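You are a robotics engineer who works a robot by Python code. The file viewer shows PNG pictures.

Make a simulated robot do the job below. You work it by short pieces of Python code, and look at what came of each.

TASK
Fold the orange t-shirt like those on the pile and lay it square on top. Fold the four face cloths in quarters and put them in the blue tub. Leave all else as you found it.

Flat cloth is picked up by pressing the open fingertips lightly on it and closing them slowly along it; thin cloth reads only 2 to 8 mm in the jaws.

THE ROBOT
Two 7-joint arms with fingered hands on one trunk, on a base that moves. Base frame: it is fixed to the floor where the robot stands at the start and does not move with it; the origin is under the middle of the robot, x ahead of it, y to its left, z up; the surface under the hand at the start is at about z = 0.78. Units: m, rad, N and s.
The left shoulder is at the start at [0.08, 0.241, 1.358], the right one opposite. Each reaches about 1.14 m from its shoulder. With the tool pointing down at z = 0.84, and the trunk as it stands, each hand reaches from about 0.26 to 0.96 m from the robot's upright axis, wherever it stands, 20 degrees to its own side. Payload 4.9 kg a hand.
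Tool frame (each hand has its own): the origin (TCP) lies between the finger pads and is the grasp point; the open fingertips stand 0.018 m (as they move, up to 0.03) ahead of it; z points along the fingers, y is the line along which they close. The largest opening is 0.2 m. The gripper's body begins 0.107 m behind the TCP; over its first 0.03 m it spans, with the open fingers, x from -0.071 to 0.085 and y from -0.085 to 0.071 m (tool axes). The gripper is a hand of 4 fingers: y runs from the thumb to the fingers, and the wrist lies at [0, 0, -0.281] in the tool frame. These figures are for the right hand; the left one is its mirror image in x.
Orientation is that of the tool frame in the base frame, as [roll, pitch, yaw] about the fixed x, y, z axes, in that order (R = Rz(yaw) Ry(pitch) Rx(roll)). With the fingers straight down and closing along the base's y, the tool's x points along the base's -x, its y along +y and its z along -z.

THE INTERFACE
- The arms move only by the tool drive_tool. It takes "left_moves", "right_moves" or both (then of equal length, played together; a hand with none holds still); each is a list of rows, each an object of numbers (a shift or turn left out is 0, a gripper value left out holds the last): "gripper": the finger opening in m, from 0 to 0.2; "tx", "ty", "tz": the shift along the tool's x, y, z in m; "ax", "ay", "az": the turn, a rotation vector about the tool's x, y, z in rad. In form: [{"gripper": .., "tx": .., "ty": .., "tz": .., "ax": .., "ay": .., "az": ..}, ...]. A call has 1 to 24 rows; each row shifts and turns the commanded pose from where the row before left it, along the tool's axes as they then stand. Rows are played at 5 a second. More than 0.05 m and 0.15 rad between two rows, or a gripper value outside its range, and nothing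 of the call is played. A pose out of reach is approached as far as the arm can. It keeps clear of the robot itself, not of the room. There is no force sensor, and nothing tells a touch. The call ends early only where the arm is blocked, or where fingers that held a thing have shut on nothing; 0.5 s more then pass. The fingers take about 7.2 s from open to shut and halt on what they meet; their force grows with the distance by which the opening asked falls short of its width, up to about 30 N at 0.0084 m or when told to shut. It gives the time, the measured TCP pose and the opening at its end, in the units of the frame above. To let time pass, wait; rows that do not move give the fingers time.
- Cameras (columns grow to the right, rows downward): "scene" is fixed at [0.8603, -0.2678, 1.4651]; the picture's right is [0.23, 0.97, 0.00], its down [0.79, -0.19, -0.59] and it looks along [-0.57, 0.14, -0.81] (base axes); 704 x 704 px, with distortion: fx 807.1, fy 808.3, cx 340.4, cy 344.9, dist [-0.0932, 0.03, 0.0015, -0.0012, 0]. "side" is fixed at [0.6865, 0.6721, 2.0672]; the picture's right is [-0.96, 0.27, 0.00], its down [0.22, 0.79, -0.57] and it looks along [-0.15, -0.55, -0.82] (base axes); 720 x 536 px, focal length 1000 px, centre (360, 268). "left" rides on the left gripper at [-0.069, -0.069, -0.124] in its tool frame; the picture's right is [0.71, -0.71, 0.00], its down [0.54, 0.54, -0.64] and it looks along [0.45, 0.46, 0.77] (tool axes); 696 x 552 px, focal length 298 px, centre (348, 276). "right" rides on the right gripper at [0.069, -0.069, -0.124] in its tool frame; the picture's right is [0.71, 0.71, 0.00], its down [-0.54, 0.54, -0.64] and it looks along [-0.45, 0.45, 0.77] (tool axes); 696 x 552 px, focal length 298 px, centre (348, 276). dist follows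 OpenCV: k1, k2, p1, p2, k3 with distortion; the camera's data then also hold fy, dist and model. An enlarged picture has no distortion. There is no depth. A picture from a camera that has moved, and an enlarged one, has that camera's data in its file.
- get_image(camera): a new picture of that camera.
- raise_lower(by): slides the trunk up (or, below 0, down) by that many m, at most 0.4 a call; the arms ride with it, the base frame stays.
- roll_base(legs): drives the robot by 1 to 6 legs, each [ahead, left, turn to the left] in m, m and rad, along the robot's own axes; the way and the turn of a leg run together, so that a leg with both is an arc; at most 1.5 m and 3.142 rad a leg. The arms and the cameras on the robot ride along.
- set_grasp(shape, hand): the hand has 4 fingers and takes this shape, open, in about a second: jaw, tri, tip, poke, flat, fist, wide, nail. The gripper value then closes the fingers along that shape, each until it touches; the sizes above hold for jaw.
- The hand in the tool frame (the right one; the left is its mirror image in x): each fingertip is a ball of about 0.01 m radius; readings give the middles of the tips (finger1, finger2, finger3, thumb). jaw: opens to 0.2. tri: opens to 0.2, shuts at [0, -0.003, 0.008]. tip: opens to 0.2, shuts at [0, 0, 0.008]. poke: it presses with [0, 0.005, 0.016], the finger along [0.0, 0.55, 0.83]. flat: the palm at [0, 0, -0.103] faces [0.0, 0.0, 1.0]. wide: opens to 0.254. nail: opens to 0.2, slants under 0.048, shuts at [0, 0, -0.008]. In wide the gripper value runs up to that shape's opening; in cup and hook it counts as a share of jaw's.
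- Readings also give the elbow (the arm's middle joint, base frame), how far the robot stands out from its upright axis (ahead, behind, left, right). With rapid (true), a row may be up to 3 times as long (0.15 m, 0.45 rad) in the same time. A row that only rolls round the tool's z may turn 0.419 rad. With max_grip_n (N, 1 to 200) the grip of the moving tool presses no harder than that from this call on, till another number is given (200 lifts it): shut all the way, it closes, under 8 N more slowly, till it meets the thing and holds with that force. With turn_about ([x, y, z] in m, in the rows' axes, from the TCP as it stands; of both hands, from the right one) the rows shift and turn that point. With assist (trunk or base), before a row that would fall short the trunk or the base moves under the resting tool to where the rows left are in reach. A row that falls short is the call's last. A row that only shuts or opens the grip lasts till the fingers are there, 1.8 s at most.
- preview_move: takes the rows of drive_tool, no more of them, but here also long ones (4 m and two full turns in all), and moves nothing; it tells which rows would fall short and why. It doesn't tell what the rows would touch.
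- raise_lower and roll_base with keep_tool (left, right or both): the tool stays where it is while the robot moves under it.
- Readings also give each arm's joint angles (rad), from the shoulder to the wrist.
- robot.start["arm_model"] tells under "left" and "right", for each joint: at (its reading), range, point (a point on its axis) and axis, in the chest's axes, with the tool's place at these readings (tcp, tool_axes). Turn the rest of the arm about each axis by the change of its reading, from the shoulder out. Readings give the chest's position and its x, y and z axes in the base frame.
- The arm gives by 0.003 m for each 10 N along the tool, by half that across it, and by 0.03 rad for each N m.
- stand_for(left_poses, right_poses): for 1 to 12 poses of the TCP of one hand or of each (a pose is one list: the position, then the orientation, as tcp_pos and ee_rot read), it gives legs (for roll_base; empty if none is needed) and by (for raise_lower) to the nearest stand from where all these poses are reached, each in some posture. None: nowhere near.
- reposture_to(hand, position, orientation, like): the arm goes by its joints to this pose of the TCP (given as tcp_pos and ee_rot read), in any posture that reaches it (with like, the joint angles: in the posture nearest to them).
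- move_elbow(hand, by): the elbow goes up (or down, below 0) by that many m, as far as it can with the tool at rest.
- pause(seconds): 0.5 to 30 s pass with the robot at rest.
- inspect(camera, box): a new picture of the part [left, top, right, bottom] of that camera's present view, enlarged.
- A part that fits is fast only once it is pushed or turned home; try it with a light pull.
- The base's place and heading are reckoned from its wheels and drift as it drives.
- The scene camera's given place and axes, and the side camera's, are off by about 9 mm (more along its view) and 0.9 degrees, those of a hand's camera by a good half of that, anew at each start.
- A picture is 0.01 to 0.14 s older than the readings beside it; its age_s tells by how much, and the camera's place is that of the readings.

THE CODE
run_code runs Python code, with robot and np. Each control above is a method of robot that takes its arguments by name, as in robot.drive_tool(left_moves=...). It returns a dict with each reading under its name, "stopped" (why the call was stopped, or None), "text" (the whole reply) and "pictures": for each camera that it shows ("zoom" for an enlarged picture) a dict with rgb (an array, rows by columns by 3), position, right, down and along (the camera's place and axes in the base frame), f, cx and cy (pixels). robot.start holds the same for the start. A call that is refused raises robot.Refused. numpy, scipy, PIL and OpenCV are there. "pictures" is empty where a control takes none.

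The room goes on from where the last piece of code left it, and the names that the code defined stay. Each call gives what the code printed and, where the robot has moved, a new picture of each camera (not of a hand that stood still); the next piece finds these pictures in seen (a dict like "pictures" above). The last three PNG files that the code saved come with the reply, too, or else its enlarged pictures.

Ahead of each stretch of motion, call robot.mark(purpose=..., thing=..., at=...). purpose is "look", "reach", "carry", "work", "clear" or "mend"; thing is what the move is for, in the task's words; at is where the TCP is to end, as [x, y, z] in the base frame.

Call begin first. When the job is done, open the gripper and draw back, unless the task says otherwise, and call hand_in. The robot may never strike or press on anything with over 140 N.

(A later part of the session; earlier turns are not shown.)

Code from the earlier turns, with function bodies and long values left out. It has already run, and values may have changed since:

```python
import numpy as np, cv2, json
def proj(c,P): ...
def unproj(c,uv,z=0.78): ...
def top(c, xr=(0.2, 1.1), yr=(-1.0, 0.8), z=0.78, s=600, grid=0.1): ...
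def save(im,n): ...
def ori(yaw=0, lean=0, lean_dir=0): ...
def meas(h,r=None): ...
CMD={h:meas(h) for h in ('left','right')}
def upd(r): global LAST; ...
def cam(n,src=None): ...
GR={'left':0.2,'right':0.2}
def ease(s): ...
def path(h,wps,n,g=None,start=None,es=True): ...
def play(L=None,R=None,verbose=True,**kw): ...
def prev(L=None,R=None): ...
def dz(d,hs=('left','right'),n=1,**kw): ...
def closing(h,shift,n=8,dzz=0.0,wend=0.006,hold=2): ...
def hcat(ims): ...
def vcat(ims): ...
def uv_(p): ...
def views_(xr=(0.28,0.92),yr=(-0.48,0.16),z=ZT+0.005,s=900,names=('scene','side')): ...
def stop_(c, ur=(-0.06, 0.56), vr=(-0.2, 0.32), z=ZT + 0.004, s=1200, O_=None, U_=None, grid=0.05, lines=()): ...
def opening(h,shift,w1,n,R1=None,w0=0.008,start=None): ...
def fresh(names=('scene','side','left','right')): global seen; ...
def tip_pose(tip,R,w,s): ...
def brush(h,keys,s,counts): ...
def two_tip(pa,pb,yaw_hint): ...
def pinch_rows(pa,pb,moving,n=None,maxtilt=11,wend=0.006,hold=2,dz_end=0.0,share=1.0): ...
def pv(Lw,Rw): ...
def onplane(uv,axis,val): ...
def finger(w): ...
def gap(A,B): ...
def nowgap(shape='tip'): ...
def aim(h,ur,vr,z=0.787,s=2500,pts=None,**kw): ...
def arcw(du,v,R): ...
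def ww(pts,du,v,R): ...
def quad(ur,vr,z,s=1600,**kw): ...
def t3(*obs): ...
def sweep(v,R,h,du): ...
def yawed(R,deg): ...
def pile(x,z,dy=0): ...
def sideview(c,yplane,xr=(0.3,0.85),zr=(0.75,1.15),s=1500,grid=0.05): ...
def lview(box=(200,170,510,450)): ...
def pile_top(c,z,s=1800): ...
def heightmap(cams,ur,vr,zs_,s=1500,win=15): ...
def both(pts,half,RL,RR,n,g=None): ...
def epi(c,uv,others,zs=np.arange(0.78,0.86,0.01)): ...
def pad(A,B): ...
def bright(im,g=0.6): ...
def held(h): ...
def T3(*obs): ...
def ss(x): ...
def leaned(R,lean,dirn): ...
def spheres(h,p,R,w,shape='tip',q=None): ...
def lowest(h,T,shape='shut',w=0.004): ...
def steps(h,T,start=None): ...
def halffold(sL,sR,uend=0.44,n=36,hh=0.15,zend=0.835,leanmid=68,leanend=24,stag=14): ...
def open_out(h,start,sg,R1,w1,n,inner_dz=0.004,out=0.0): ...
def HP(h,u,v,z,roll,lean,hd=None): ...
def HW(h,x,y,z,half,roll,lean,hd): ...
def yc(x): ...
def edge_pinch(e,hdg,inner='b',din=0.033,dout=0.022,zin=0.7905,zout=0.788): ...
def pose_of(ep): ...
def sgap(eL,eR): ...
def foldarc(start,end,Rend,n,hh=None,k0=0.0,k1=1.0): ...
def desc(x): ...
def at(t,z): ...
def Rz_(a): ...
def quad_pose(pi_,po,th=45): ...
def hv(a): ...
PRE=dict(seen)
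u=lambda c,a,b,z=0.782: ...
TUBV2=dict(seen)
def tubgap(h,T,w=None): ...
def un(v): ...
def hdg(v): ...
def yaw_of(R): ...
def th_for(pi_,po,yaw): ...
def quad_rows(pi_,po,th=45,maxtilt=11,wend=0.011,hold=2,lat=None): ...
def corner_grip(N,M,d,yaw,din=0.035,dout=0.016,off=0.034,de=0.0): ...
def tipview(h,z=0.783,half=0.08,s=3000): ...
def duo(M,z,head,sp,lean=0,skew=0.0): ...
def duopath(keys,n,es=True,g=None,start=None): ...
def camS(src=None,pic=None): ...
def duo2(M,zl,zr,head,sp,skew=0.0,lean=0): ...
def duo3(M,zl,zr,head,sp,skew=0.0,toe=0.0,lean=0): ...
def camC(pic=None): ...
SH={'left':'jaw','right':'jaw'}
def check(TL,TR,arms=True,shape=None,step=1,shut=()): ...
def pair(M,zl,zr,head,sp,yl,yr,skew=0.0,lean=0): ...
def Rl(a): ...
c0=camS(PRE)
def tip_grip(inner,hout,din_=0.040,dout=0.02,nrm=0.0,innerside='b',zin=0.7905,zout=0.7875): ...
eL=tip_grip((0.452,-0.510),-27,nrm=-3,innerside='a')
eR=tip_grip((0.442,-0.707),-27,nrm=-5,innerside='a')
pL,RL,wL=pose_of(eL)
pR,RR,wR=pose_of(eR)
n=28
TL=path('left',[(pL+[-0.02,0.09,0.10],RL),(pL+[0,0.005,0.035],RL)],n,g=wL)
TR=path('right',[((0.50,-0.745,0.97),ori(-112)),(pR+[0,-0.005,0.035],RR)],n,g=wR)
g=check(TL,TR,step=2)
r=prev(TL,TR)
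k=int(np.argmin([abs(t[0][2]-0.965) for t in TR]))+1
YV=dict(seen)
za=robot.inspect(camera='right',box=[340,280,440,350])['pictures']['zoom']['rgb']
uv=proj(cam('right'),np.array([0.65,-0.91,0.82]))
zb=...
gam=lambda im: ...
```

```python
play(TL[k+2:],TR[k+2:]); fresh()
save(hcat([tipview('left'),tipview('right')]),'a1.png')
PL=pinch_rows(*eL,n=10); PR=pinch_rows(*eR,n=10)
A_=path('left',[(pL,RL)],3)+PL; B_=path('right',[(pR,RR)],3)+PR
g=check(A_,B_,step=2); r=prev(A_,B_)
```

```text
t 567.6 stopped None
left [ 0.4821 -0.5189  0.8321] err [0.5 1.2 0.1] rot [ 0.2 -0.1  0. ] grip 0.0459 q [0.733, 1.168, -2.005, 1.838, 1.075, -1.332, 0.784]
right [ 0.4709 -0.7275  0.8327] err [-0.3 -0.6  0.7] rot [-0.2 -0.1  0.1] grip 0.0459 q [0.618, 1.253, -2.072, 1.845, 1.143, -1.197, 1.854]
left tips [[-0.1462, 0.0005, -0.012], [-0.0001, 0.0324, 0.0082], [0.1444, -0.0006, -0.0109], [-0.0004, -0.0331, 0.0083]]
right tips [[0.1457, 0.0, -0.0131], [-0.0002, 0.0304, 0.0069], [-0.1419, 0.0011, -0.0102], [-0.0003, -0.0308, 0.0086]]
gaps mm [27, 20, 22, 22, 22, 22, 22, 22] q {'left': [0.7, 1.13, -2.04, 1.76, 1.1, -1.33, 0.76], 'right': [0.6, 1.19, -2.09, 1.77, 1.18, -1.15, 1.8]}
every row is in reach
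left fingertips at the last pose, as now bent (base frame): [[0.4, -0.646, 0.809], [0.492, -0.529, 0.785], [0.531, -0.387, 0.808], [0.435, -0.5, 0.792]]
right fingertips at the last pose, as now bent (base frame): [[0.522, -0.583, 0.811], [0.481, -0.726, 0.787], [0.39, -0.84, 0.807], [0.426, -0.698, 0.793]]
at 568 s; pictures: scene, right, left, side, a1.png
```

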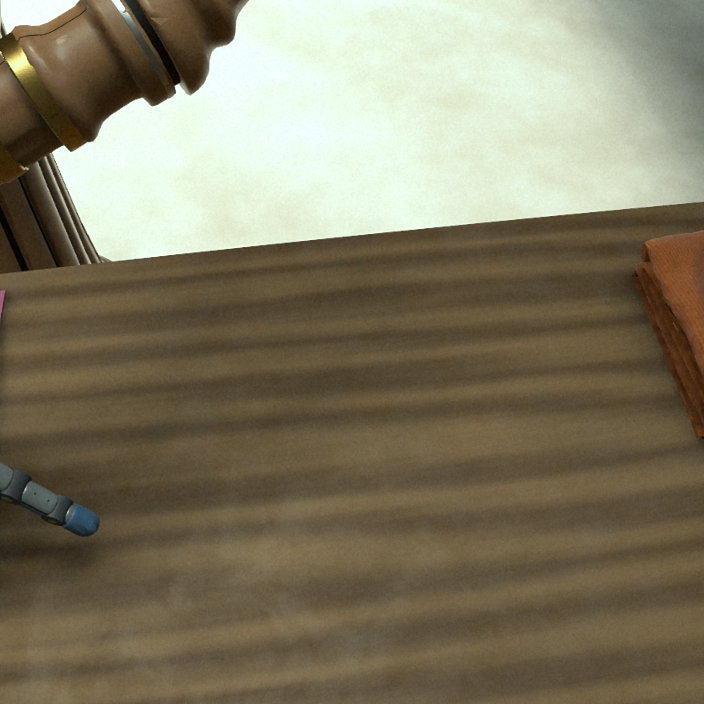

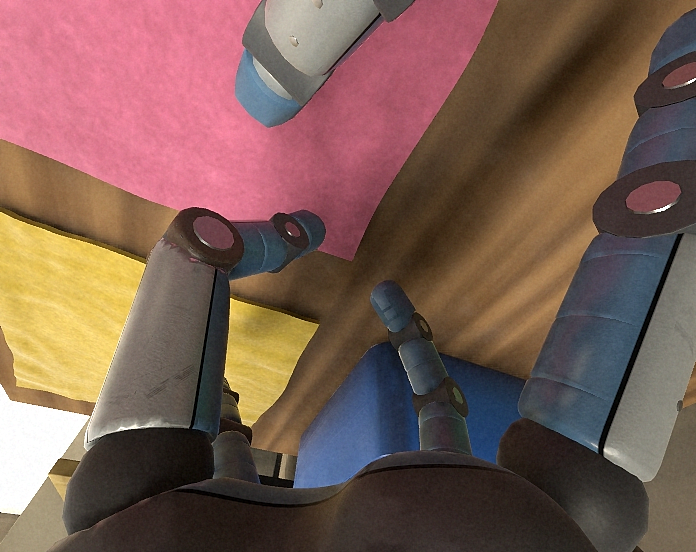

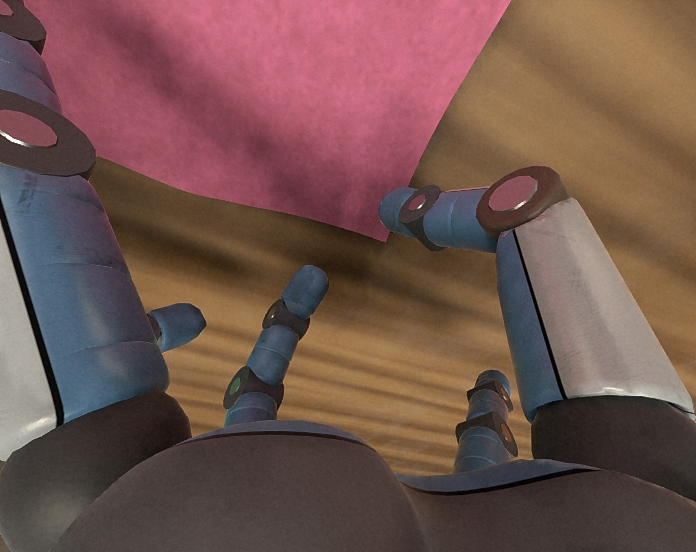

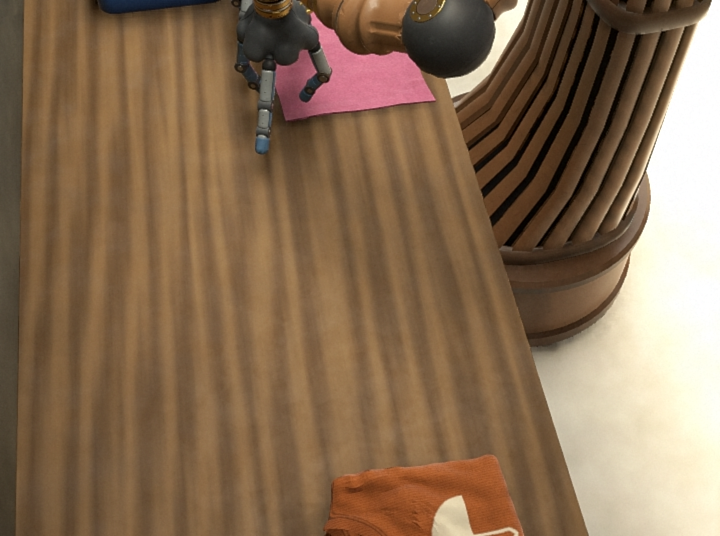

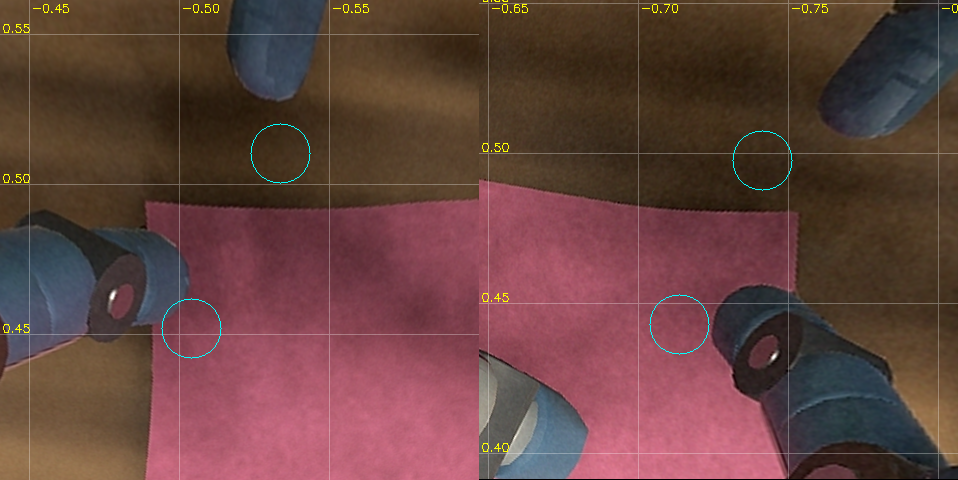

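```python
eL=tip_grip((0.450,-0.510),-27,din_=0.041,dout=0.019,nrm=-3,innerside='a'); eR=tip_grip((0.439,-0.711),-27,din_=0.042,dout=0.017,nrm=-4,innerside='a')
pL,RL,wL=pose_of(eL); pR,RR,wR=pose_of(eR)
A_=path('left',[(pL,RL)],4)+pinch_rows(*eL,n=10); B_=path('right',[(pR,RR)],4)+pinch_rows(*eR,n=10)
g=check(A_,B_,step=3)
if g>12:
    play(A_,B_); fresh(); print(held('left'),held('right'))
    save(hcat([robot.inspect(camera=h,box=[230,150,480,350])['pictures']['zoom']['rgb'] for h in ('left','right')]),'a1.png')
    save(hcat([top(c_,(0.15,0.55),(-0.82,-0.42),0.783,1250,0.05) for c_ in (camS(),cam('right'),cam('left'))]),'a2.png')
```

```text
gaps mm [28, 24, 26, 26, 26, 26] q {'left': [0.71, 1.13, -2.04, 1.77, 1.1, -1.33, 0.76], 'right': [0.62, 1.19, -2.09, 1.78, 1.17, -1.15, 1.8]}
t 571.9 stopped None
left [ 0.4638 -0.5149  0.7984] err [1.5 1.4 1.5] rot [-0.  -0.3  0.2] grip 0.0062 q [0.714, 1.131, -2.04, 1.775, 1.093, -1.332, 0.766]
right [ 0.451  -0.7166  0.7981] err [-0.3  0.7  1.2] rot [-0.3 -0.1  0.2] grip 0.0118 q [0.609, 1.192, -2.093, 1.782, 1.171, -1.161, 1.806]
left tips [[-0.1175, -0.0003, 0.0066], [-0.0008, 0.0048, 0.005], [0.1168, -0.0002, 0.0055], [0.001, -0.0078, 0.0061]]
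right tips [[0.115, -0.0002, 0.0059], [0.0005, 0.0139, 0.0053], [-0.1186, -0.0001, 0.0048], [-0.0001, -0.0072, 0.0048]]
False True
at 572 s; pictures: scene, right, left, side, a1.png, a2.png
```

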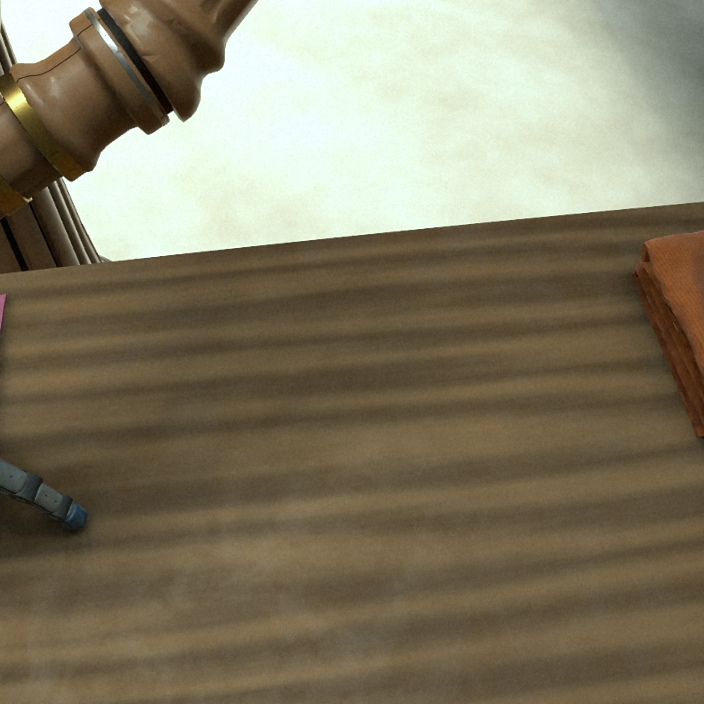

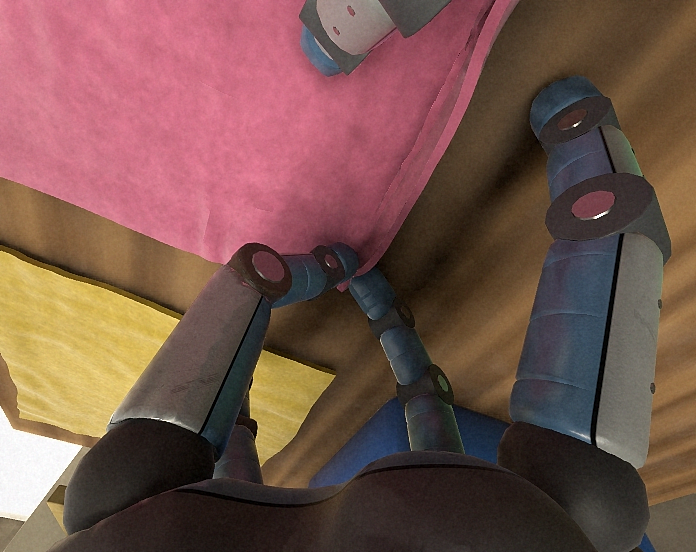

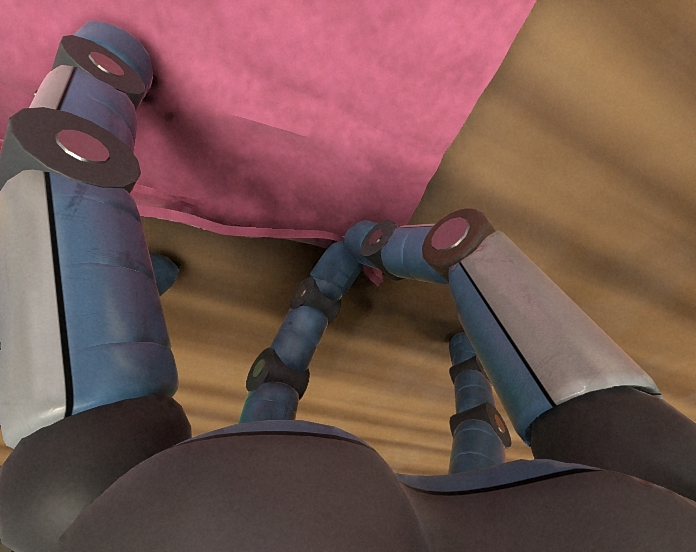

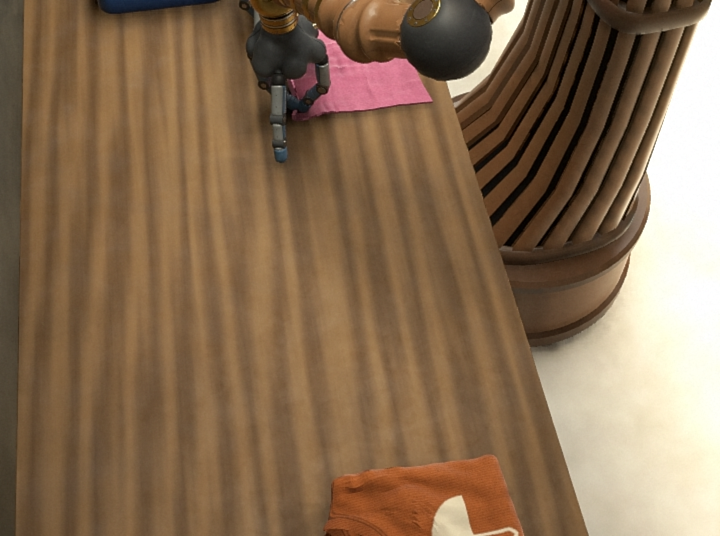

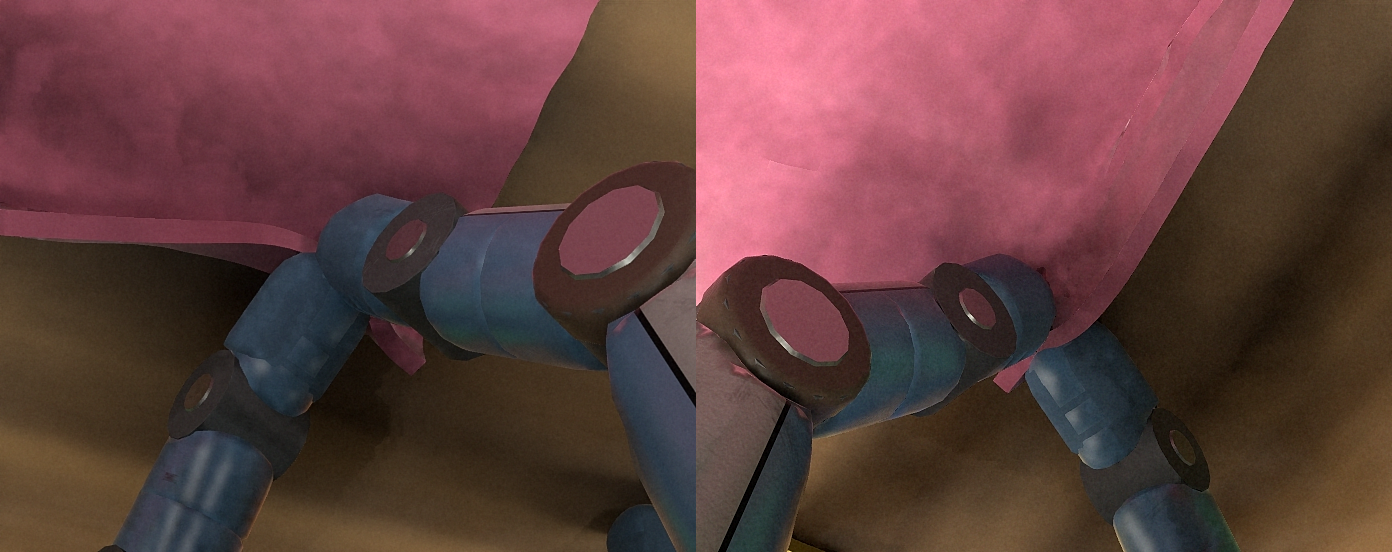

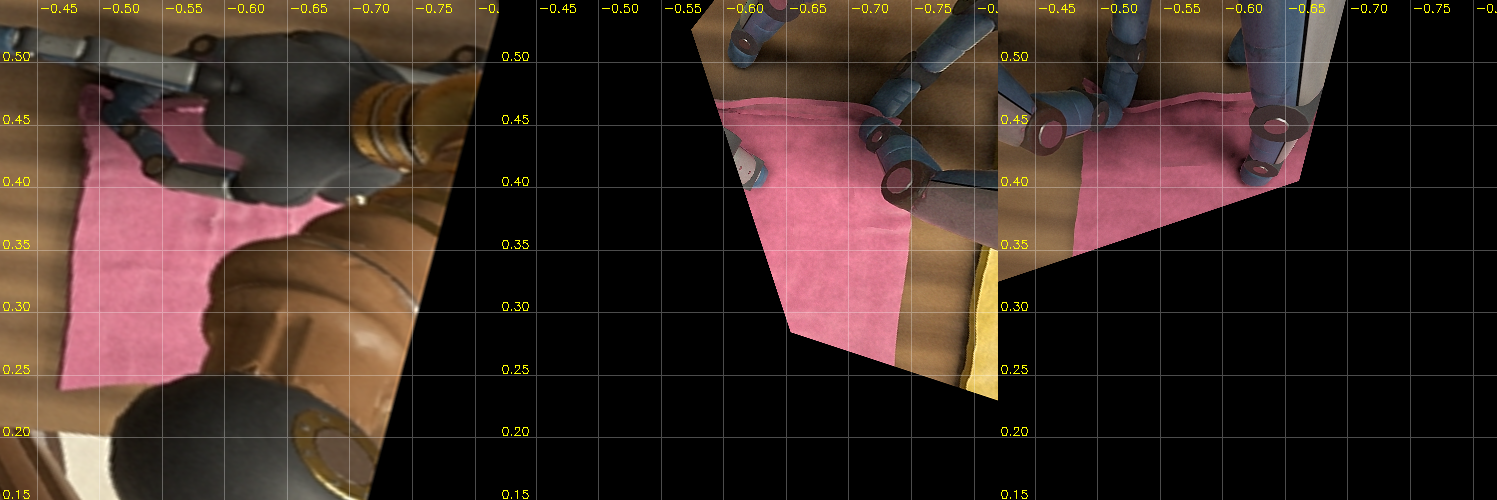

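```python
d=hv(175.4); NL=np.array([0.239,-0.470]); NR=np.array([0.224,-0.727])
ARC={}
for h,F in (('left',NL),('right',NR)):
    p0,R0=CMD[h]; s_=(F-p0[:2])@d-0.034; end=np.r_[p0[:2]+s_*d,0.817]; print(h,s_,end)
    ARC[h]=foldarc((p0,R0),end,leaned(ori(-117),14,-27),16,hh=0.082,k0=0.2,k1=0.9)
print(steps('left',ARC['left'])); g=check(ARC['left'],ARC['right'],step=3,shut=('left','right')); r=prev(ARC['left'],ARC['right'])
if 'every row' in r['text'] and g>12:
    robot.mark(purpose='work',thing='pink face cloth',at=ARC['left'][-1][0].round(3).tolist())
    play(ARC['left'][:4],ARC['right'][:4]); fresh()
    save(hcat([robot.inspect(camera=h,box=[200,120,510,370])['pictures']['zoom']['rgb'] for h in ('left','right')]),'a1.png')
```

```text
left 0.19232054899190512 [ 0.2706 -0.5009  0.817 ]
right 0.19181652474331398 [ 0.2601 -0.7019  0.817 ]
(np.float64(0.025), np.float64(0.062))
gaps mm [26, 26, 26, 26, 21, 21] q {'left': [1.11, 1.1, -2.54, 2.37, 0.31, -1.28, 1.19], 'right': [0.48, 1.07, -2.35, 2.25, 0.55, -1.59, 2.55]}
every row is in reach
left fingertips at the last pose, as now bent (base frame): [[0.22, -0.605, 0.81], [0.276, -0.503, 0.814], [0.325, -0.397, 0.811], [0.266, -0.497, 0.809]]
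right fingertips at the last pose, as now bent (base frame): [[0.314, -0.599, 0.812], [0.272, -0.707, 0.816], [0.207, -0.807, 0.813], [0.255, -0.698, 0.811]]
!! clock: 573.5
left_tcp_pos: [0.4458, -0.5135, 0.8472]
left_ee_rot: [-3.025, -0.004, 1.101]
left_grip_width: 0.0
left_shape: tip
left_fingertips: [[-0.1421, 0.0004, -0.0102], [-0.0017, 0.006, 0.0078], [0.1431, 0.0002, -0.0103], [0.0006, -0.0067, 0.0077]]
left_joint angles: [0.742, 1.189, -2.018, 1.904, 1.131, -1.393, 0.827]
left_elbow: [0.338, -0.158, 1.252]
right_tcp_pos: [0.4338, -0.7155, 0.8483]
right_ee_rot: [-3.03, 0.002, 1.103]
right_grip_width: 0.0118
right_shape: tip
right_fingertips: [[0.115, -0.0002, 0.0059], [0.0005, 0.0139, 0.0053], [-0.1148, -0.0005, 0.0053], [-0.0001, -0.0072, 0.0048]]
right_joint angles: [0.637, 1.251, -2.063, 1.915, 1.19, -1.215, 1.876]
right_elbow: [0.375, -1.107, 1.277]
left joints allow a turn about the tool's z of: [4.014, -2.618]
right joints allow a turn about the tool's z of: [1.745, -5.061]
trunk travel left (down, up): [-0.454, 0.386]
robot x, y, heading: [-0.0644, -0.6483, 0.008]
stands out: [0.6, 0.3, 0.56, 0.54]
chest position: [-0.0623, -0.6489, 1.4368]
chest axes: [[1.0, 0.0054, -0.0021], [-0.0054, 1.0, -0.0001], [0.0021, 0.0001, 1.0]]
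stopped in row 4 (left hand): the held thing left the tool; the commanded pose is now the measured one
t 573.5 stopped stopped in row 4 (left hand): the held thing left the tool; the commanded pose is now the measured one
left [ 0.4458 -0.5135  0.8472] err [ 0.7  1.4 -0.5] rot [ 0.2 -0.1  0.1] grip 0.0 q [0.742, 1.189, -2.018, 1.904, 1.131, -1.393, 0.827]
right [ 0.4338 -0.7155  0.8483] err [-0.4  0.4  0.6] rot [-0.2 -0.2  0.2] grip 0.0118 q [0.637, 1.251, -2.063, 1.915, 1.19, -1.215, 1.876]
Traceback (most recent call last):
  File "code227", line 9, in <module>
    play(ARC['left'][:4],ARC['right'][:4]); fresh()
    ~~~~^^^^^^^^^^^^^^^^^^^^^^^^^^^^^^^^^^
  File "code14", line 41, in play
    print('!!',r['text']); show(); raise RuntimeError('stopped')
                                   ^^^^^^^^^^^^^^^^^^^^^^^^^^^^^
RuntimeError: stopped
at 574 s; pictures: scene, right, left, side
```

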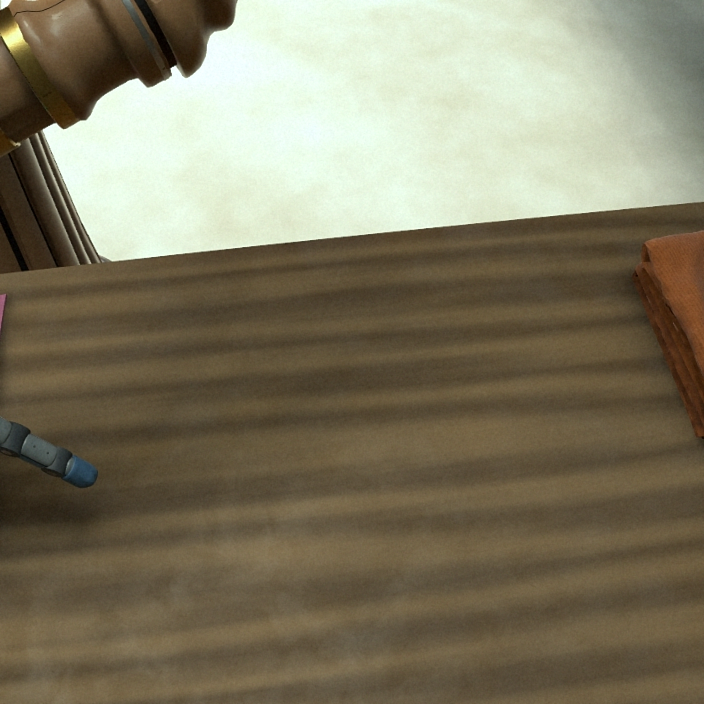

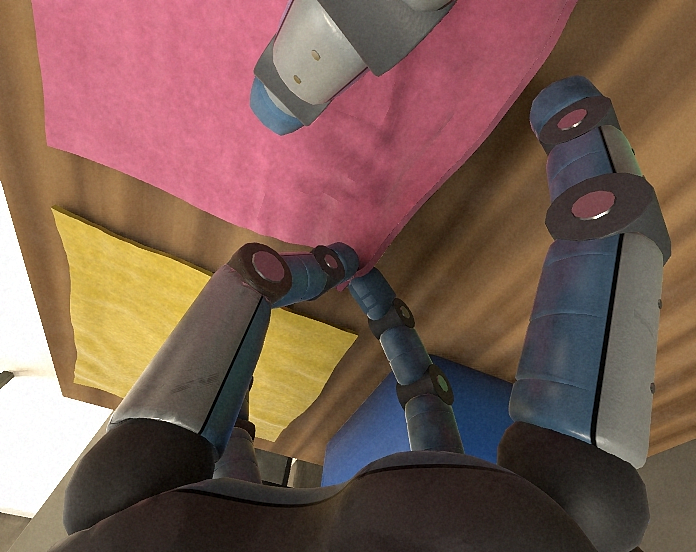

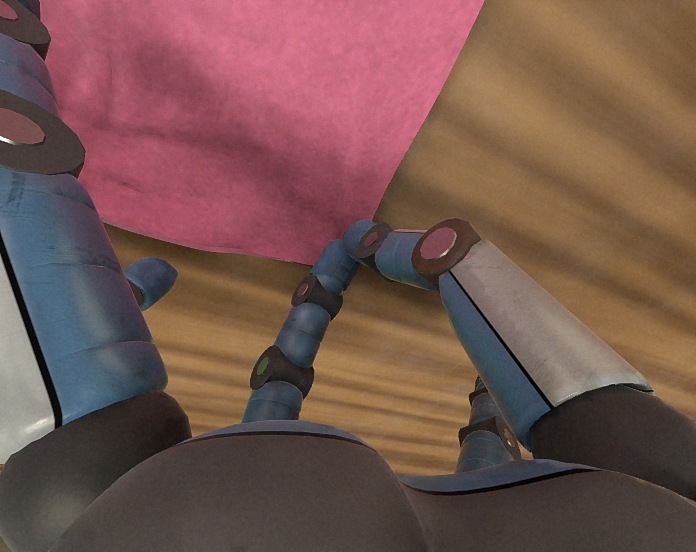

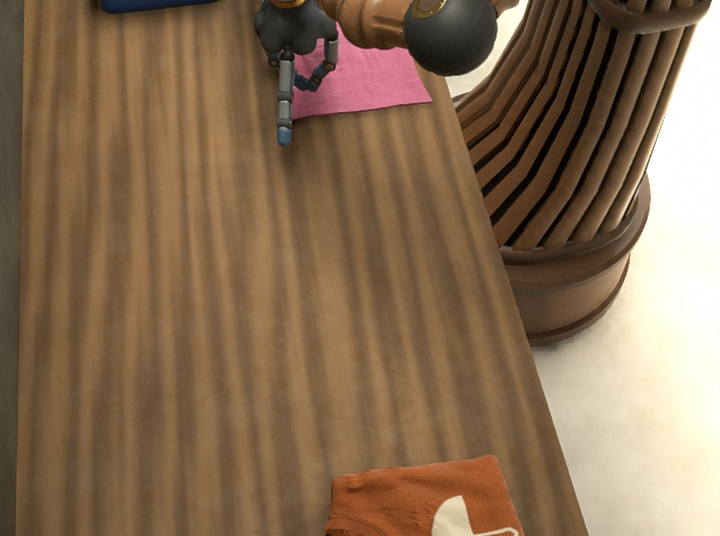

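```python
for h in ('left','right'): CMD[h]=meas(h)
fresh()
save(hcat([tipview('left',0.783,0.1,2500),top(camS(),(0.346,0.546),(-0.6135,-0.4135),0.783,2500,0.05)]),'a1.png')
save(robot.inspect(camera='side',box=[250,40,370,140])['pictures']['zoom']['rgb'],'a2.png')
```

```text
at 575 s; pictures: a1.png, a2.png
```

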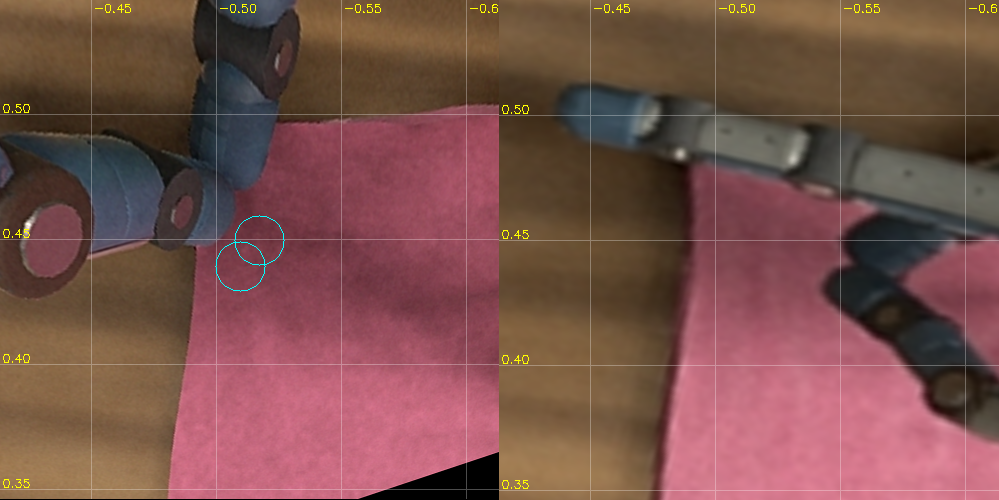

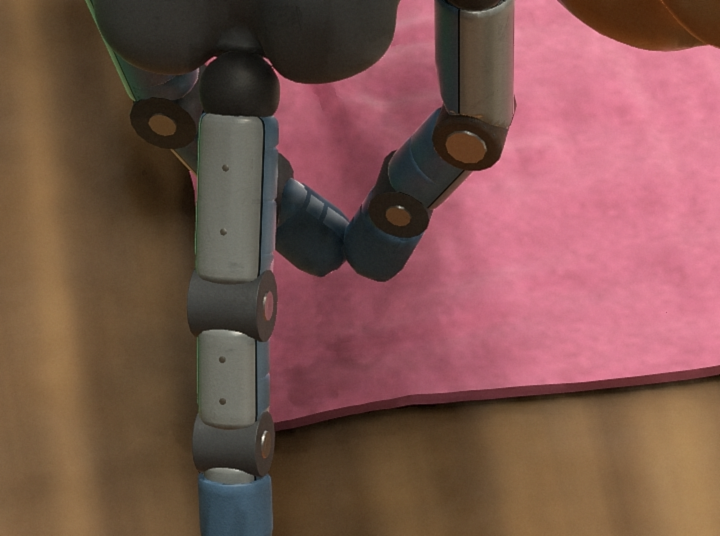

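```python
eL=tip_grip((0.449,-0.516),-25,din_=0.048,dout=0.018,nrm=-1,innerside='a'); pL,RL,wL=pose_of(eL)
GR['left']=0.004
A_=path('left',[(pL+[0,0,0.022],RL),(pL,RL)],11,g=wL)+pinch_rows(*eL)
B_=path('right',[((0.446,-0.7165,0.812),leaned(ori(-117),0,0))],7); B_+= [B_[-1]]*(len(A_)-len(B_))
print(steps('left',A_),steps('right',B_))
g=check(A_,B_,step=2,shut=('right',)); r=prev(A_,B_)
if g>8 and 'every row' in r['text']:
    robot.mark(purpose='mend',thing='pink face cloth',at=pL.round(3).tolist())
    play(A_,B_); fresh(); print(held('left'),held('right'))
    save(hcat([robot.inspect(camera=h,box=[230,150,480,350])['pictures']['zoom']['rgb'] for h in ('left','right')]),'a1.png')
    save(hcat([top(c_,(0.15,0.55),(-0.82,-0.42),0.783,1250,0.05) for c_ in (camS(),cam('right'),cam('left'))]),'a2.png')
```

```text
(np.float64(0.009), np.float64(0.014)) (np.float64(0.007), np.float64(0.021))
gaps mm [26, 24, 16, 14, 17, 20, 23, 25, 25, 24, 24, 24, 24] q {'left': [0.7, 1.12, -2.03, 1.76, 1.1, -1.33, 0.8], 'right': [0.6, 1.22, -2.12, 1.88, 1.03, -1.2, 1.96]}
every row is in reach
left fingertips at the last pose, as now bent (base frame): [[0.407, -0.641, 0.799], [0.468, -0.525, 0.788], [0.517, -0.403, 0.799], [0.454, -0.518, 0.79]]
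right fingertips at the last pose, as now bent (base frame): [[0.498, -0.614, 0.806], [0.458, -0.723, 0.807], [0.394, -0.819, 0.806], [0.44, -0.713, 0.807]]
t 580.1 stopped None
left [ 0.4619 -0.5217  0.7981] err [0.4 0.1 1.2] rot [-0.1  0.1  0.1] grip 0.0105 q [0.705, 1.121, -2.032, 1.77, 1.098, -1.339, 0.798]
right [ 0.4463 -0.7166  0.8119] err [ 0.3 -0.1 -0.1] rot [0.  0.1 0.1] grip 0.0121 q [0.597, 1.22, -2.119, 1.878, 1.035, -1.199, 1.958]
left tips [[-0.117, 0.0006, 0.0052], [-0.0005, 0.0074, 0.0038], [0.1148, -0.0007, 0.006], [-0.0005, -0.0122, 0.007]]
right tips [[0.115, -0.0002, 0.0059], [0.0005, 0.0139, 0.0053], [-0.1148, -0.0005, 0.0053], [-0.0001, -0.0072, 0.0048]]
True True
at 580 s; pictures: scene, right, left, side, a1.png, a2.png
```

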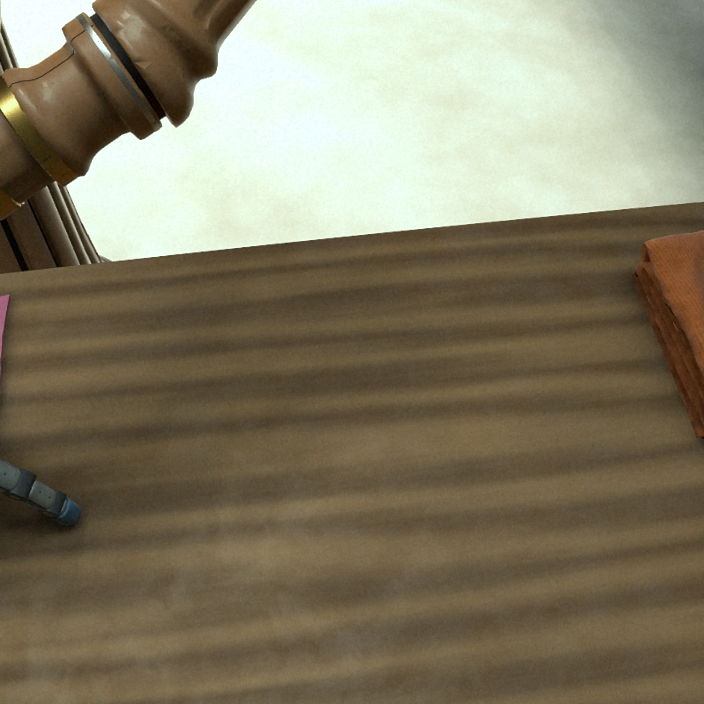

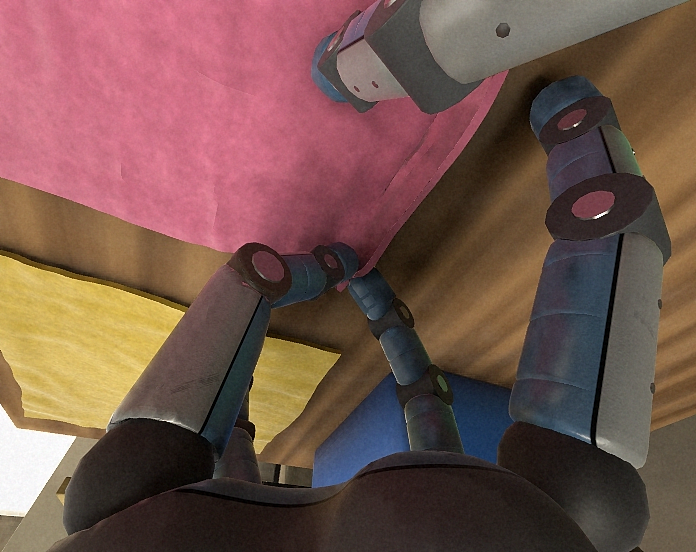

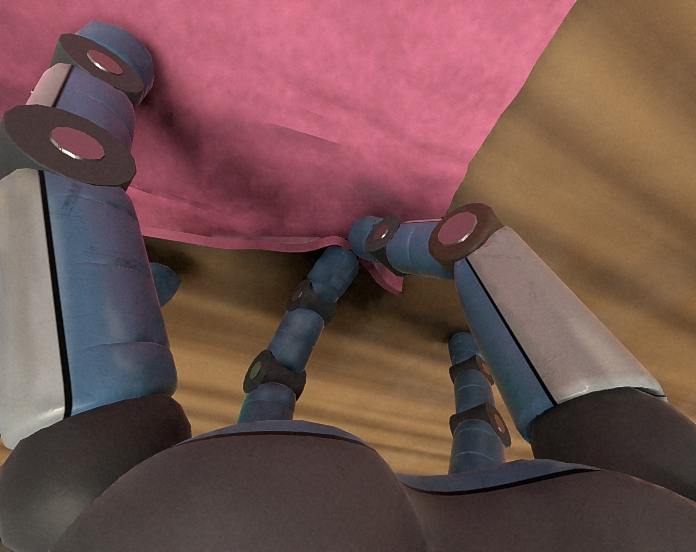

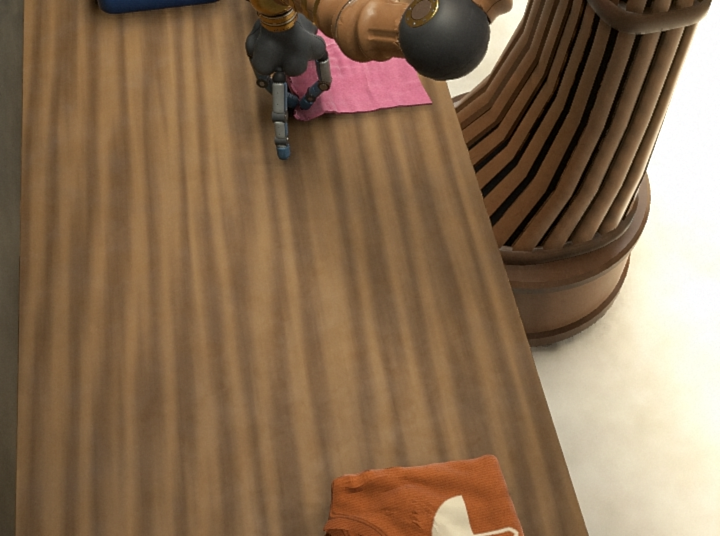

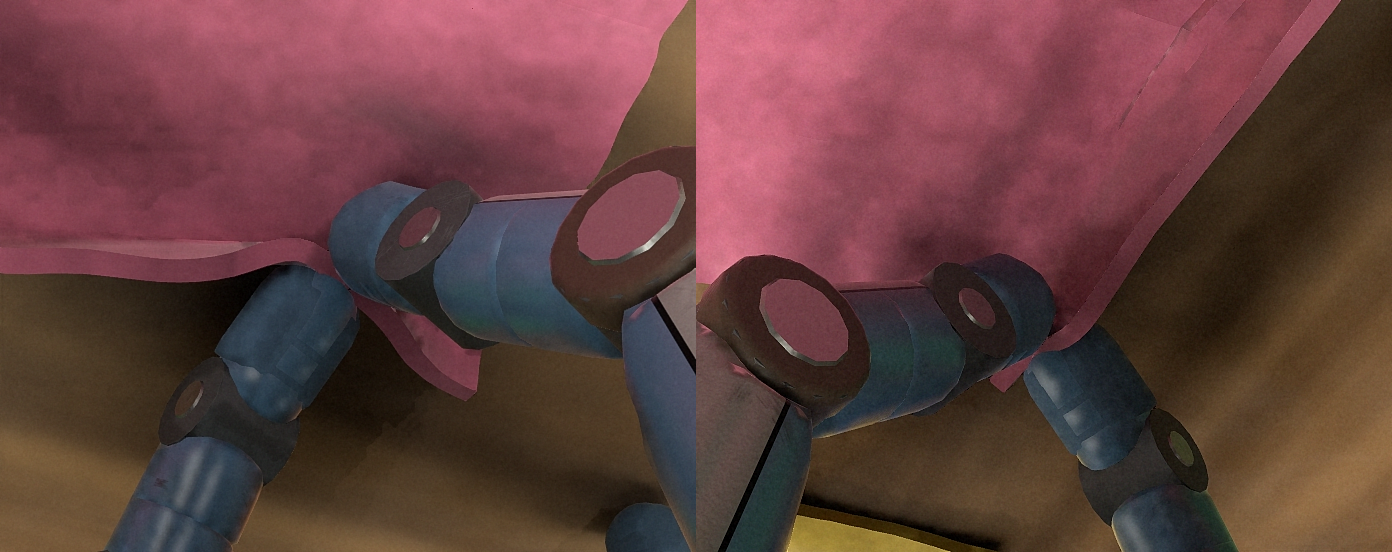

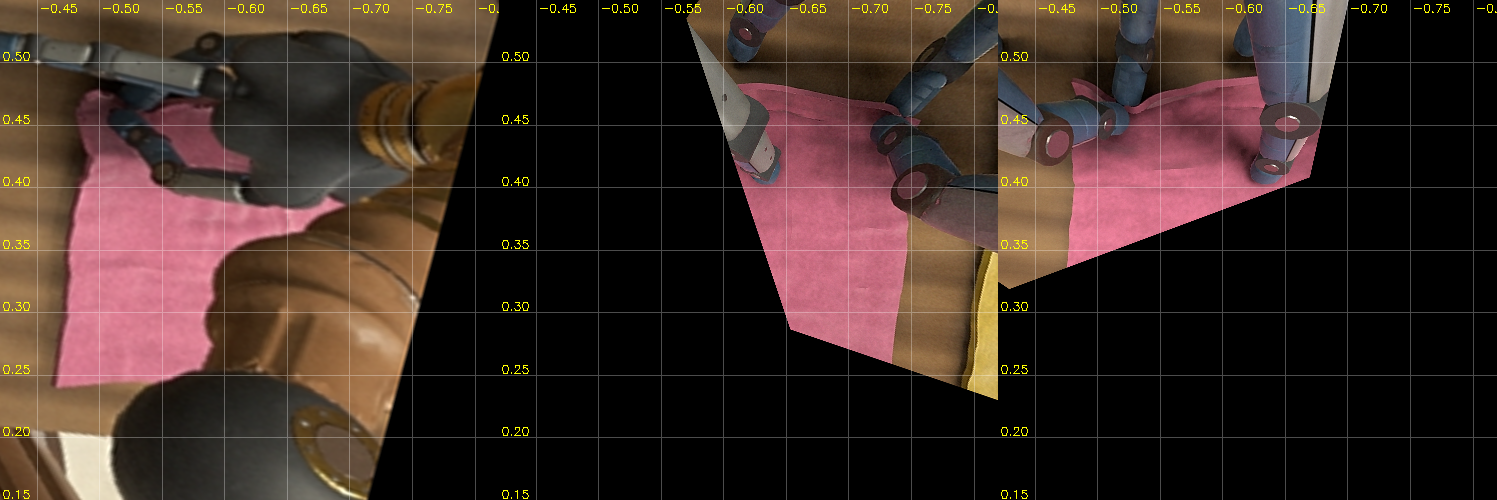

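```python
NL=np.array([0.240,-0.466]); NR=np.array([0.224,-0.725]); l=hv(85.4)
ARC={}
for h,F,fl,sg in (('left',NL,0.038,-0.0005),('right',NR,0.034,0.0035)):
    p0,R0=CMD[h]; s_=(F-p0[:2])@d-fl; end=np.r_[p0[:2]+s_*d+sg*l,0.819]; print(h,s_,end)
    ARC[h]=foldarc((p0,R0),end,leaned(ori(-117),14,-27),16,hh=0.080 if h=='left' else 0.073,k0=0.2,k1=0.9)
print([round(float(np.linalg.norm(a[0]-b[0])),4) for a,b in zip(ARC['left'],ARC['right'])]); g=check(ARC['left'],ARC['right'],step=3,shut=('left','right')); r=prev(ARC['left'],ARC['right'])
if 'every row' in r['text'] and g>10:
    robot.mark(purpose='work',thing='pink face cloth',at=ARC['left'][-1][0].round(3).tolist())
    play(ARC['left'],ARC['right']); fresh()
    save(hcat([top(c_,(0.15,0.45),(-0.80,-0.42),0.786,1300,0.05) for c_ in (camS(),cam('right'),cam('left'))]),'a1.png')
    save(robot.inspect(camera='side',box=[310,0,470,130])['pictures']['zoom']['rgb'],'a2.png')
```

```text
left 0.1873051983286298 [ 0.2748 -0.5073  0.819 ]
right 0.18660322016049158 [ 0.2603 -0.698   0.819 ]
[0.1958, 0.1956, 0.1954, 0.1951, 0.1947, 0.1943, 0.1938, 0.1933, 0.1928, 0.1923, 0.1919, 0.1916, 0.1914, 0.1913, 0.1913, 0.1913]
gaps mm [24, 24, 21, 19, 15, 16] q {'left': [1.09, 1.1, -2.52, 2.36, 0.32, -1.29, 1.2], 'right': [0.46, 1.08, -2.34, 2.25, 0.56, -1.59, 2.56]}
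every row is in reach
left fingertips at the last pose, as now bent (base frame): [[0.223, -0.613, 0.814], [0.282, -0.512, 0.817], [0.328, -0.406, 0.813], [0.266, -0.503, 0.809]]
right fingertips at the last pose, as now bent (base frame): [[0.314, -0.596, 0.813], [0.273, -0.704, 0.818], [0.21, -0.801, 0.813], [0.256, -0.695, 0.813]]
t 583.8 stopped None
left [ 0.275  -0.5079  0.8194] err [ 0.2 -0.6  0.4] rot [-0.1  0.1  0. ] grip 0.0102 q [1.079, 1.108, -2.522, 2.363, 0.325, -1.283, 1.215]
right [ 0.2608 -0.6974  0.8191] err [0.5 0.6 0.1] rot [-0.2  0.  -0.1] grip 0.0121 q [0.438, 1.091, -2.344, 2.241, 0.574, -1.581, 2.585]
left tips [[-0.116, 0.0, 0.0057], [-0.0005, 0.0074, 0.0038], [0.1148, -0.0007, 0.006], [-0.0005, -0.0122, 0.007]]
right tips [[0.115, -0.0002, 0.0059], [0.0005, 0.0139, 0.0053], [-0.1148, -0.0005, 0.0053], [-0.0001, -0.0072, 0.0048]]
at 584 s; pictures: scene, right, left, side, a1.png, a2.png
```

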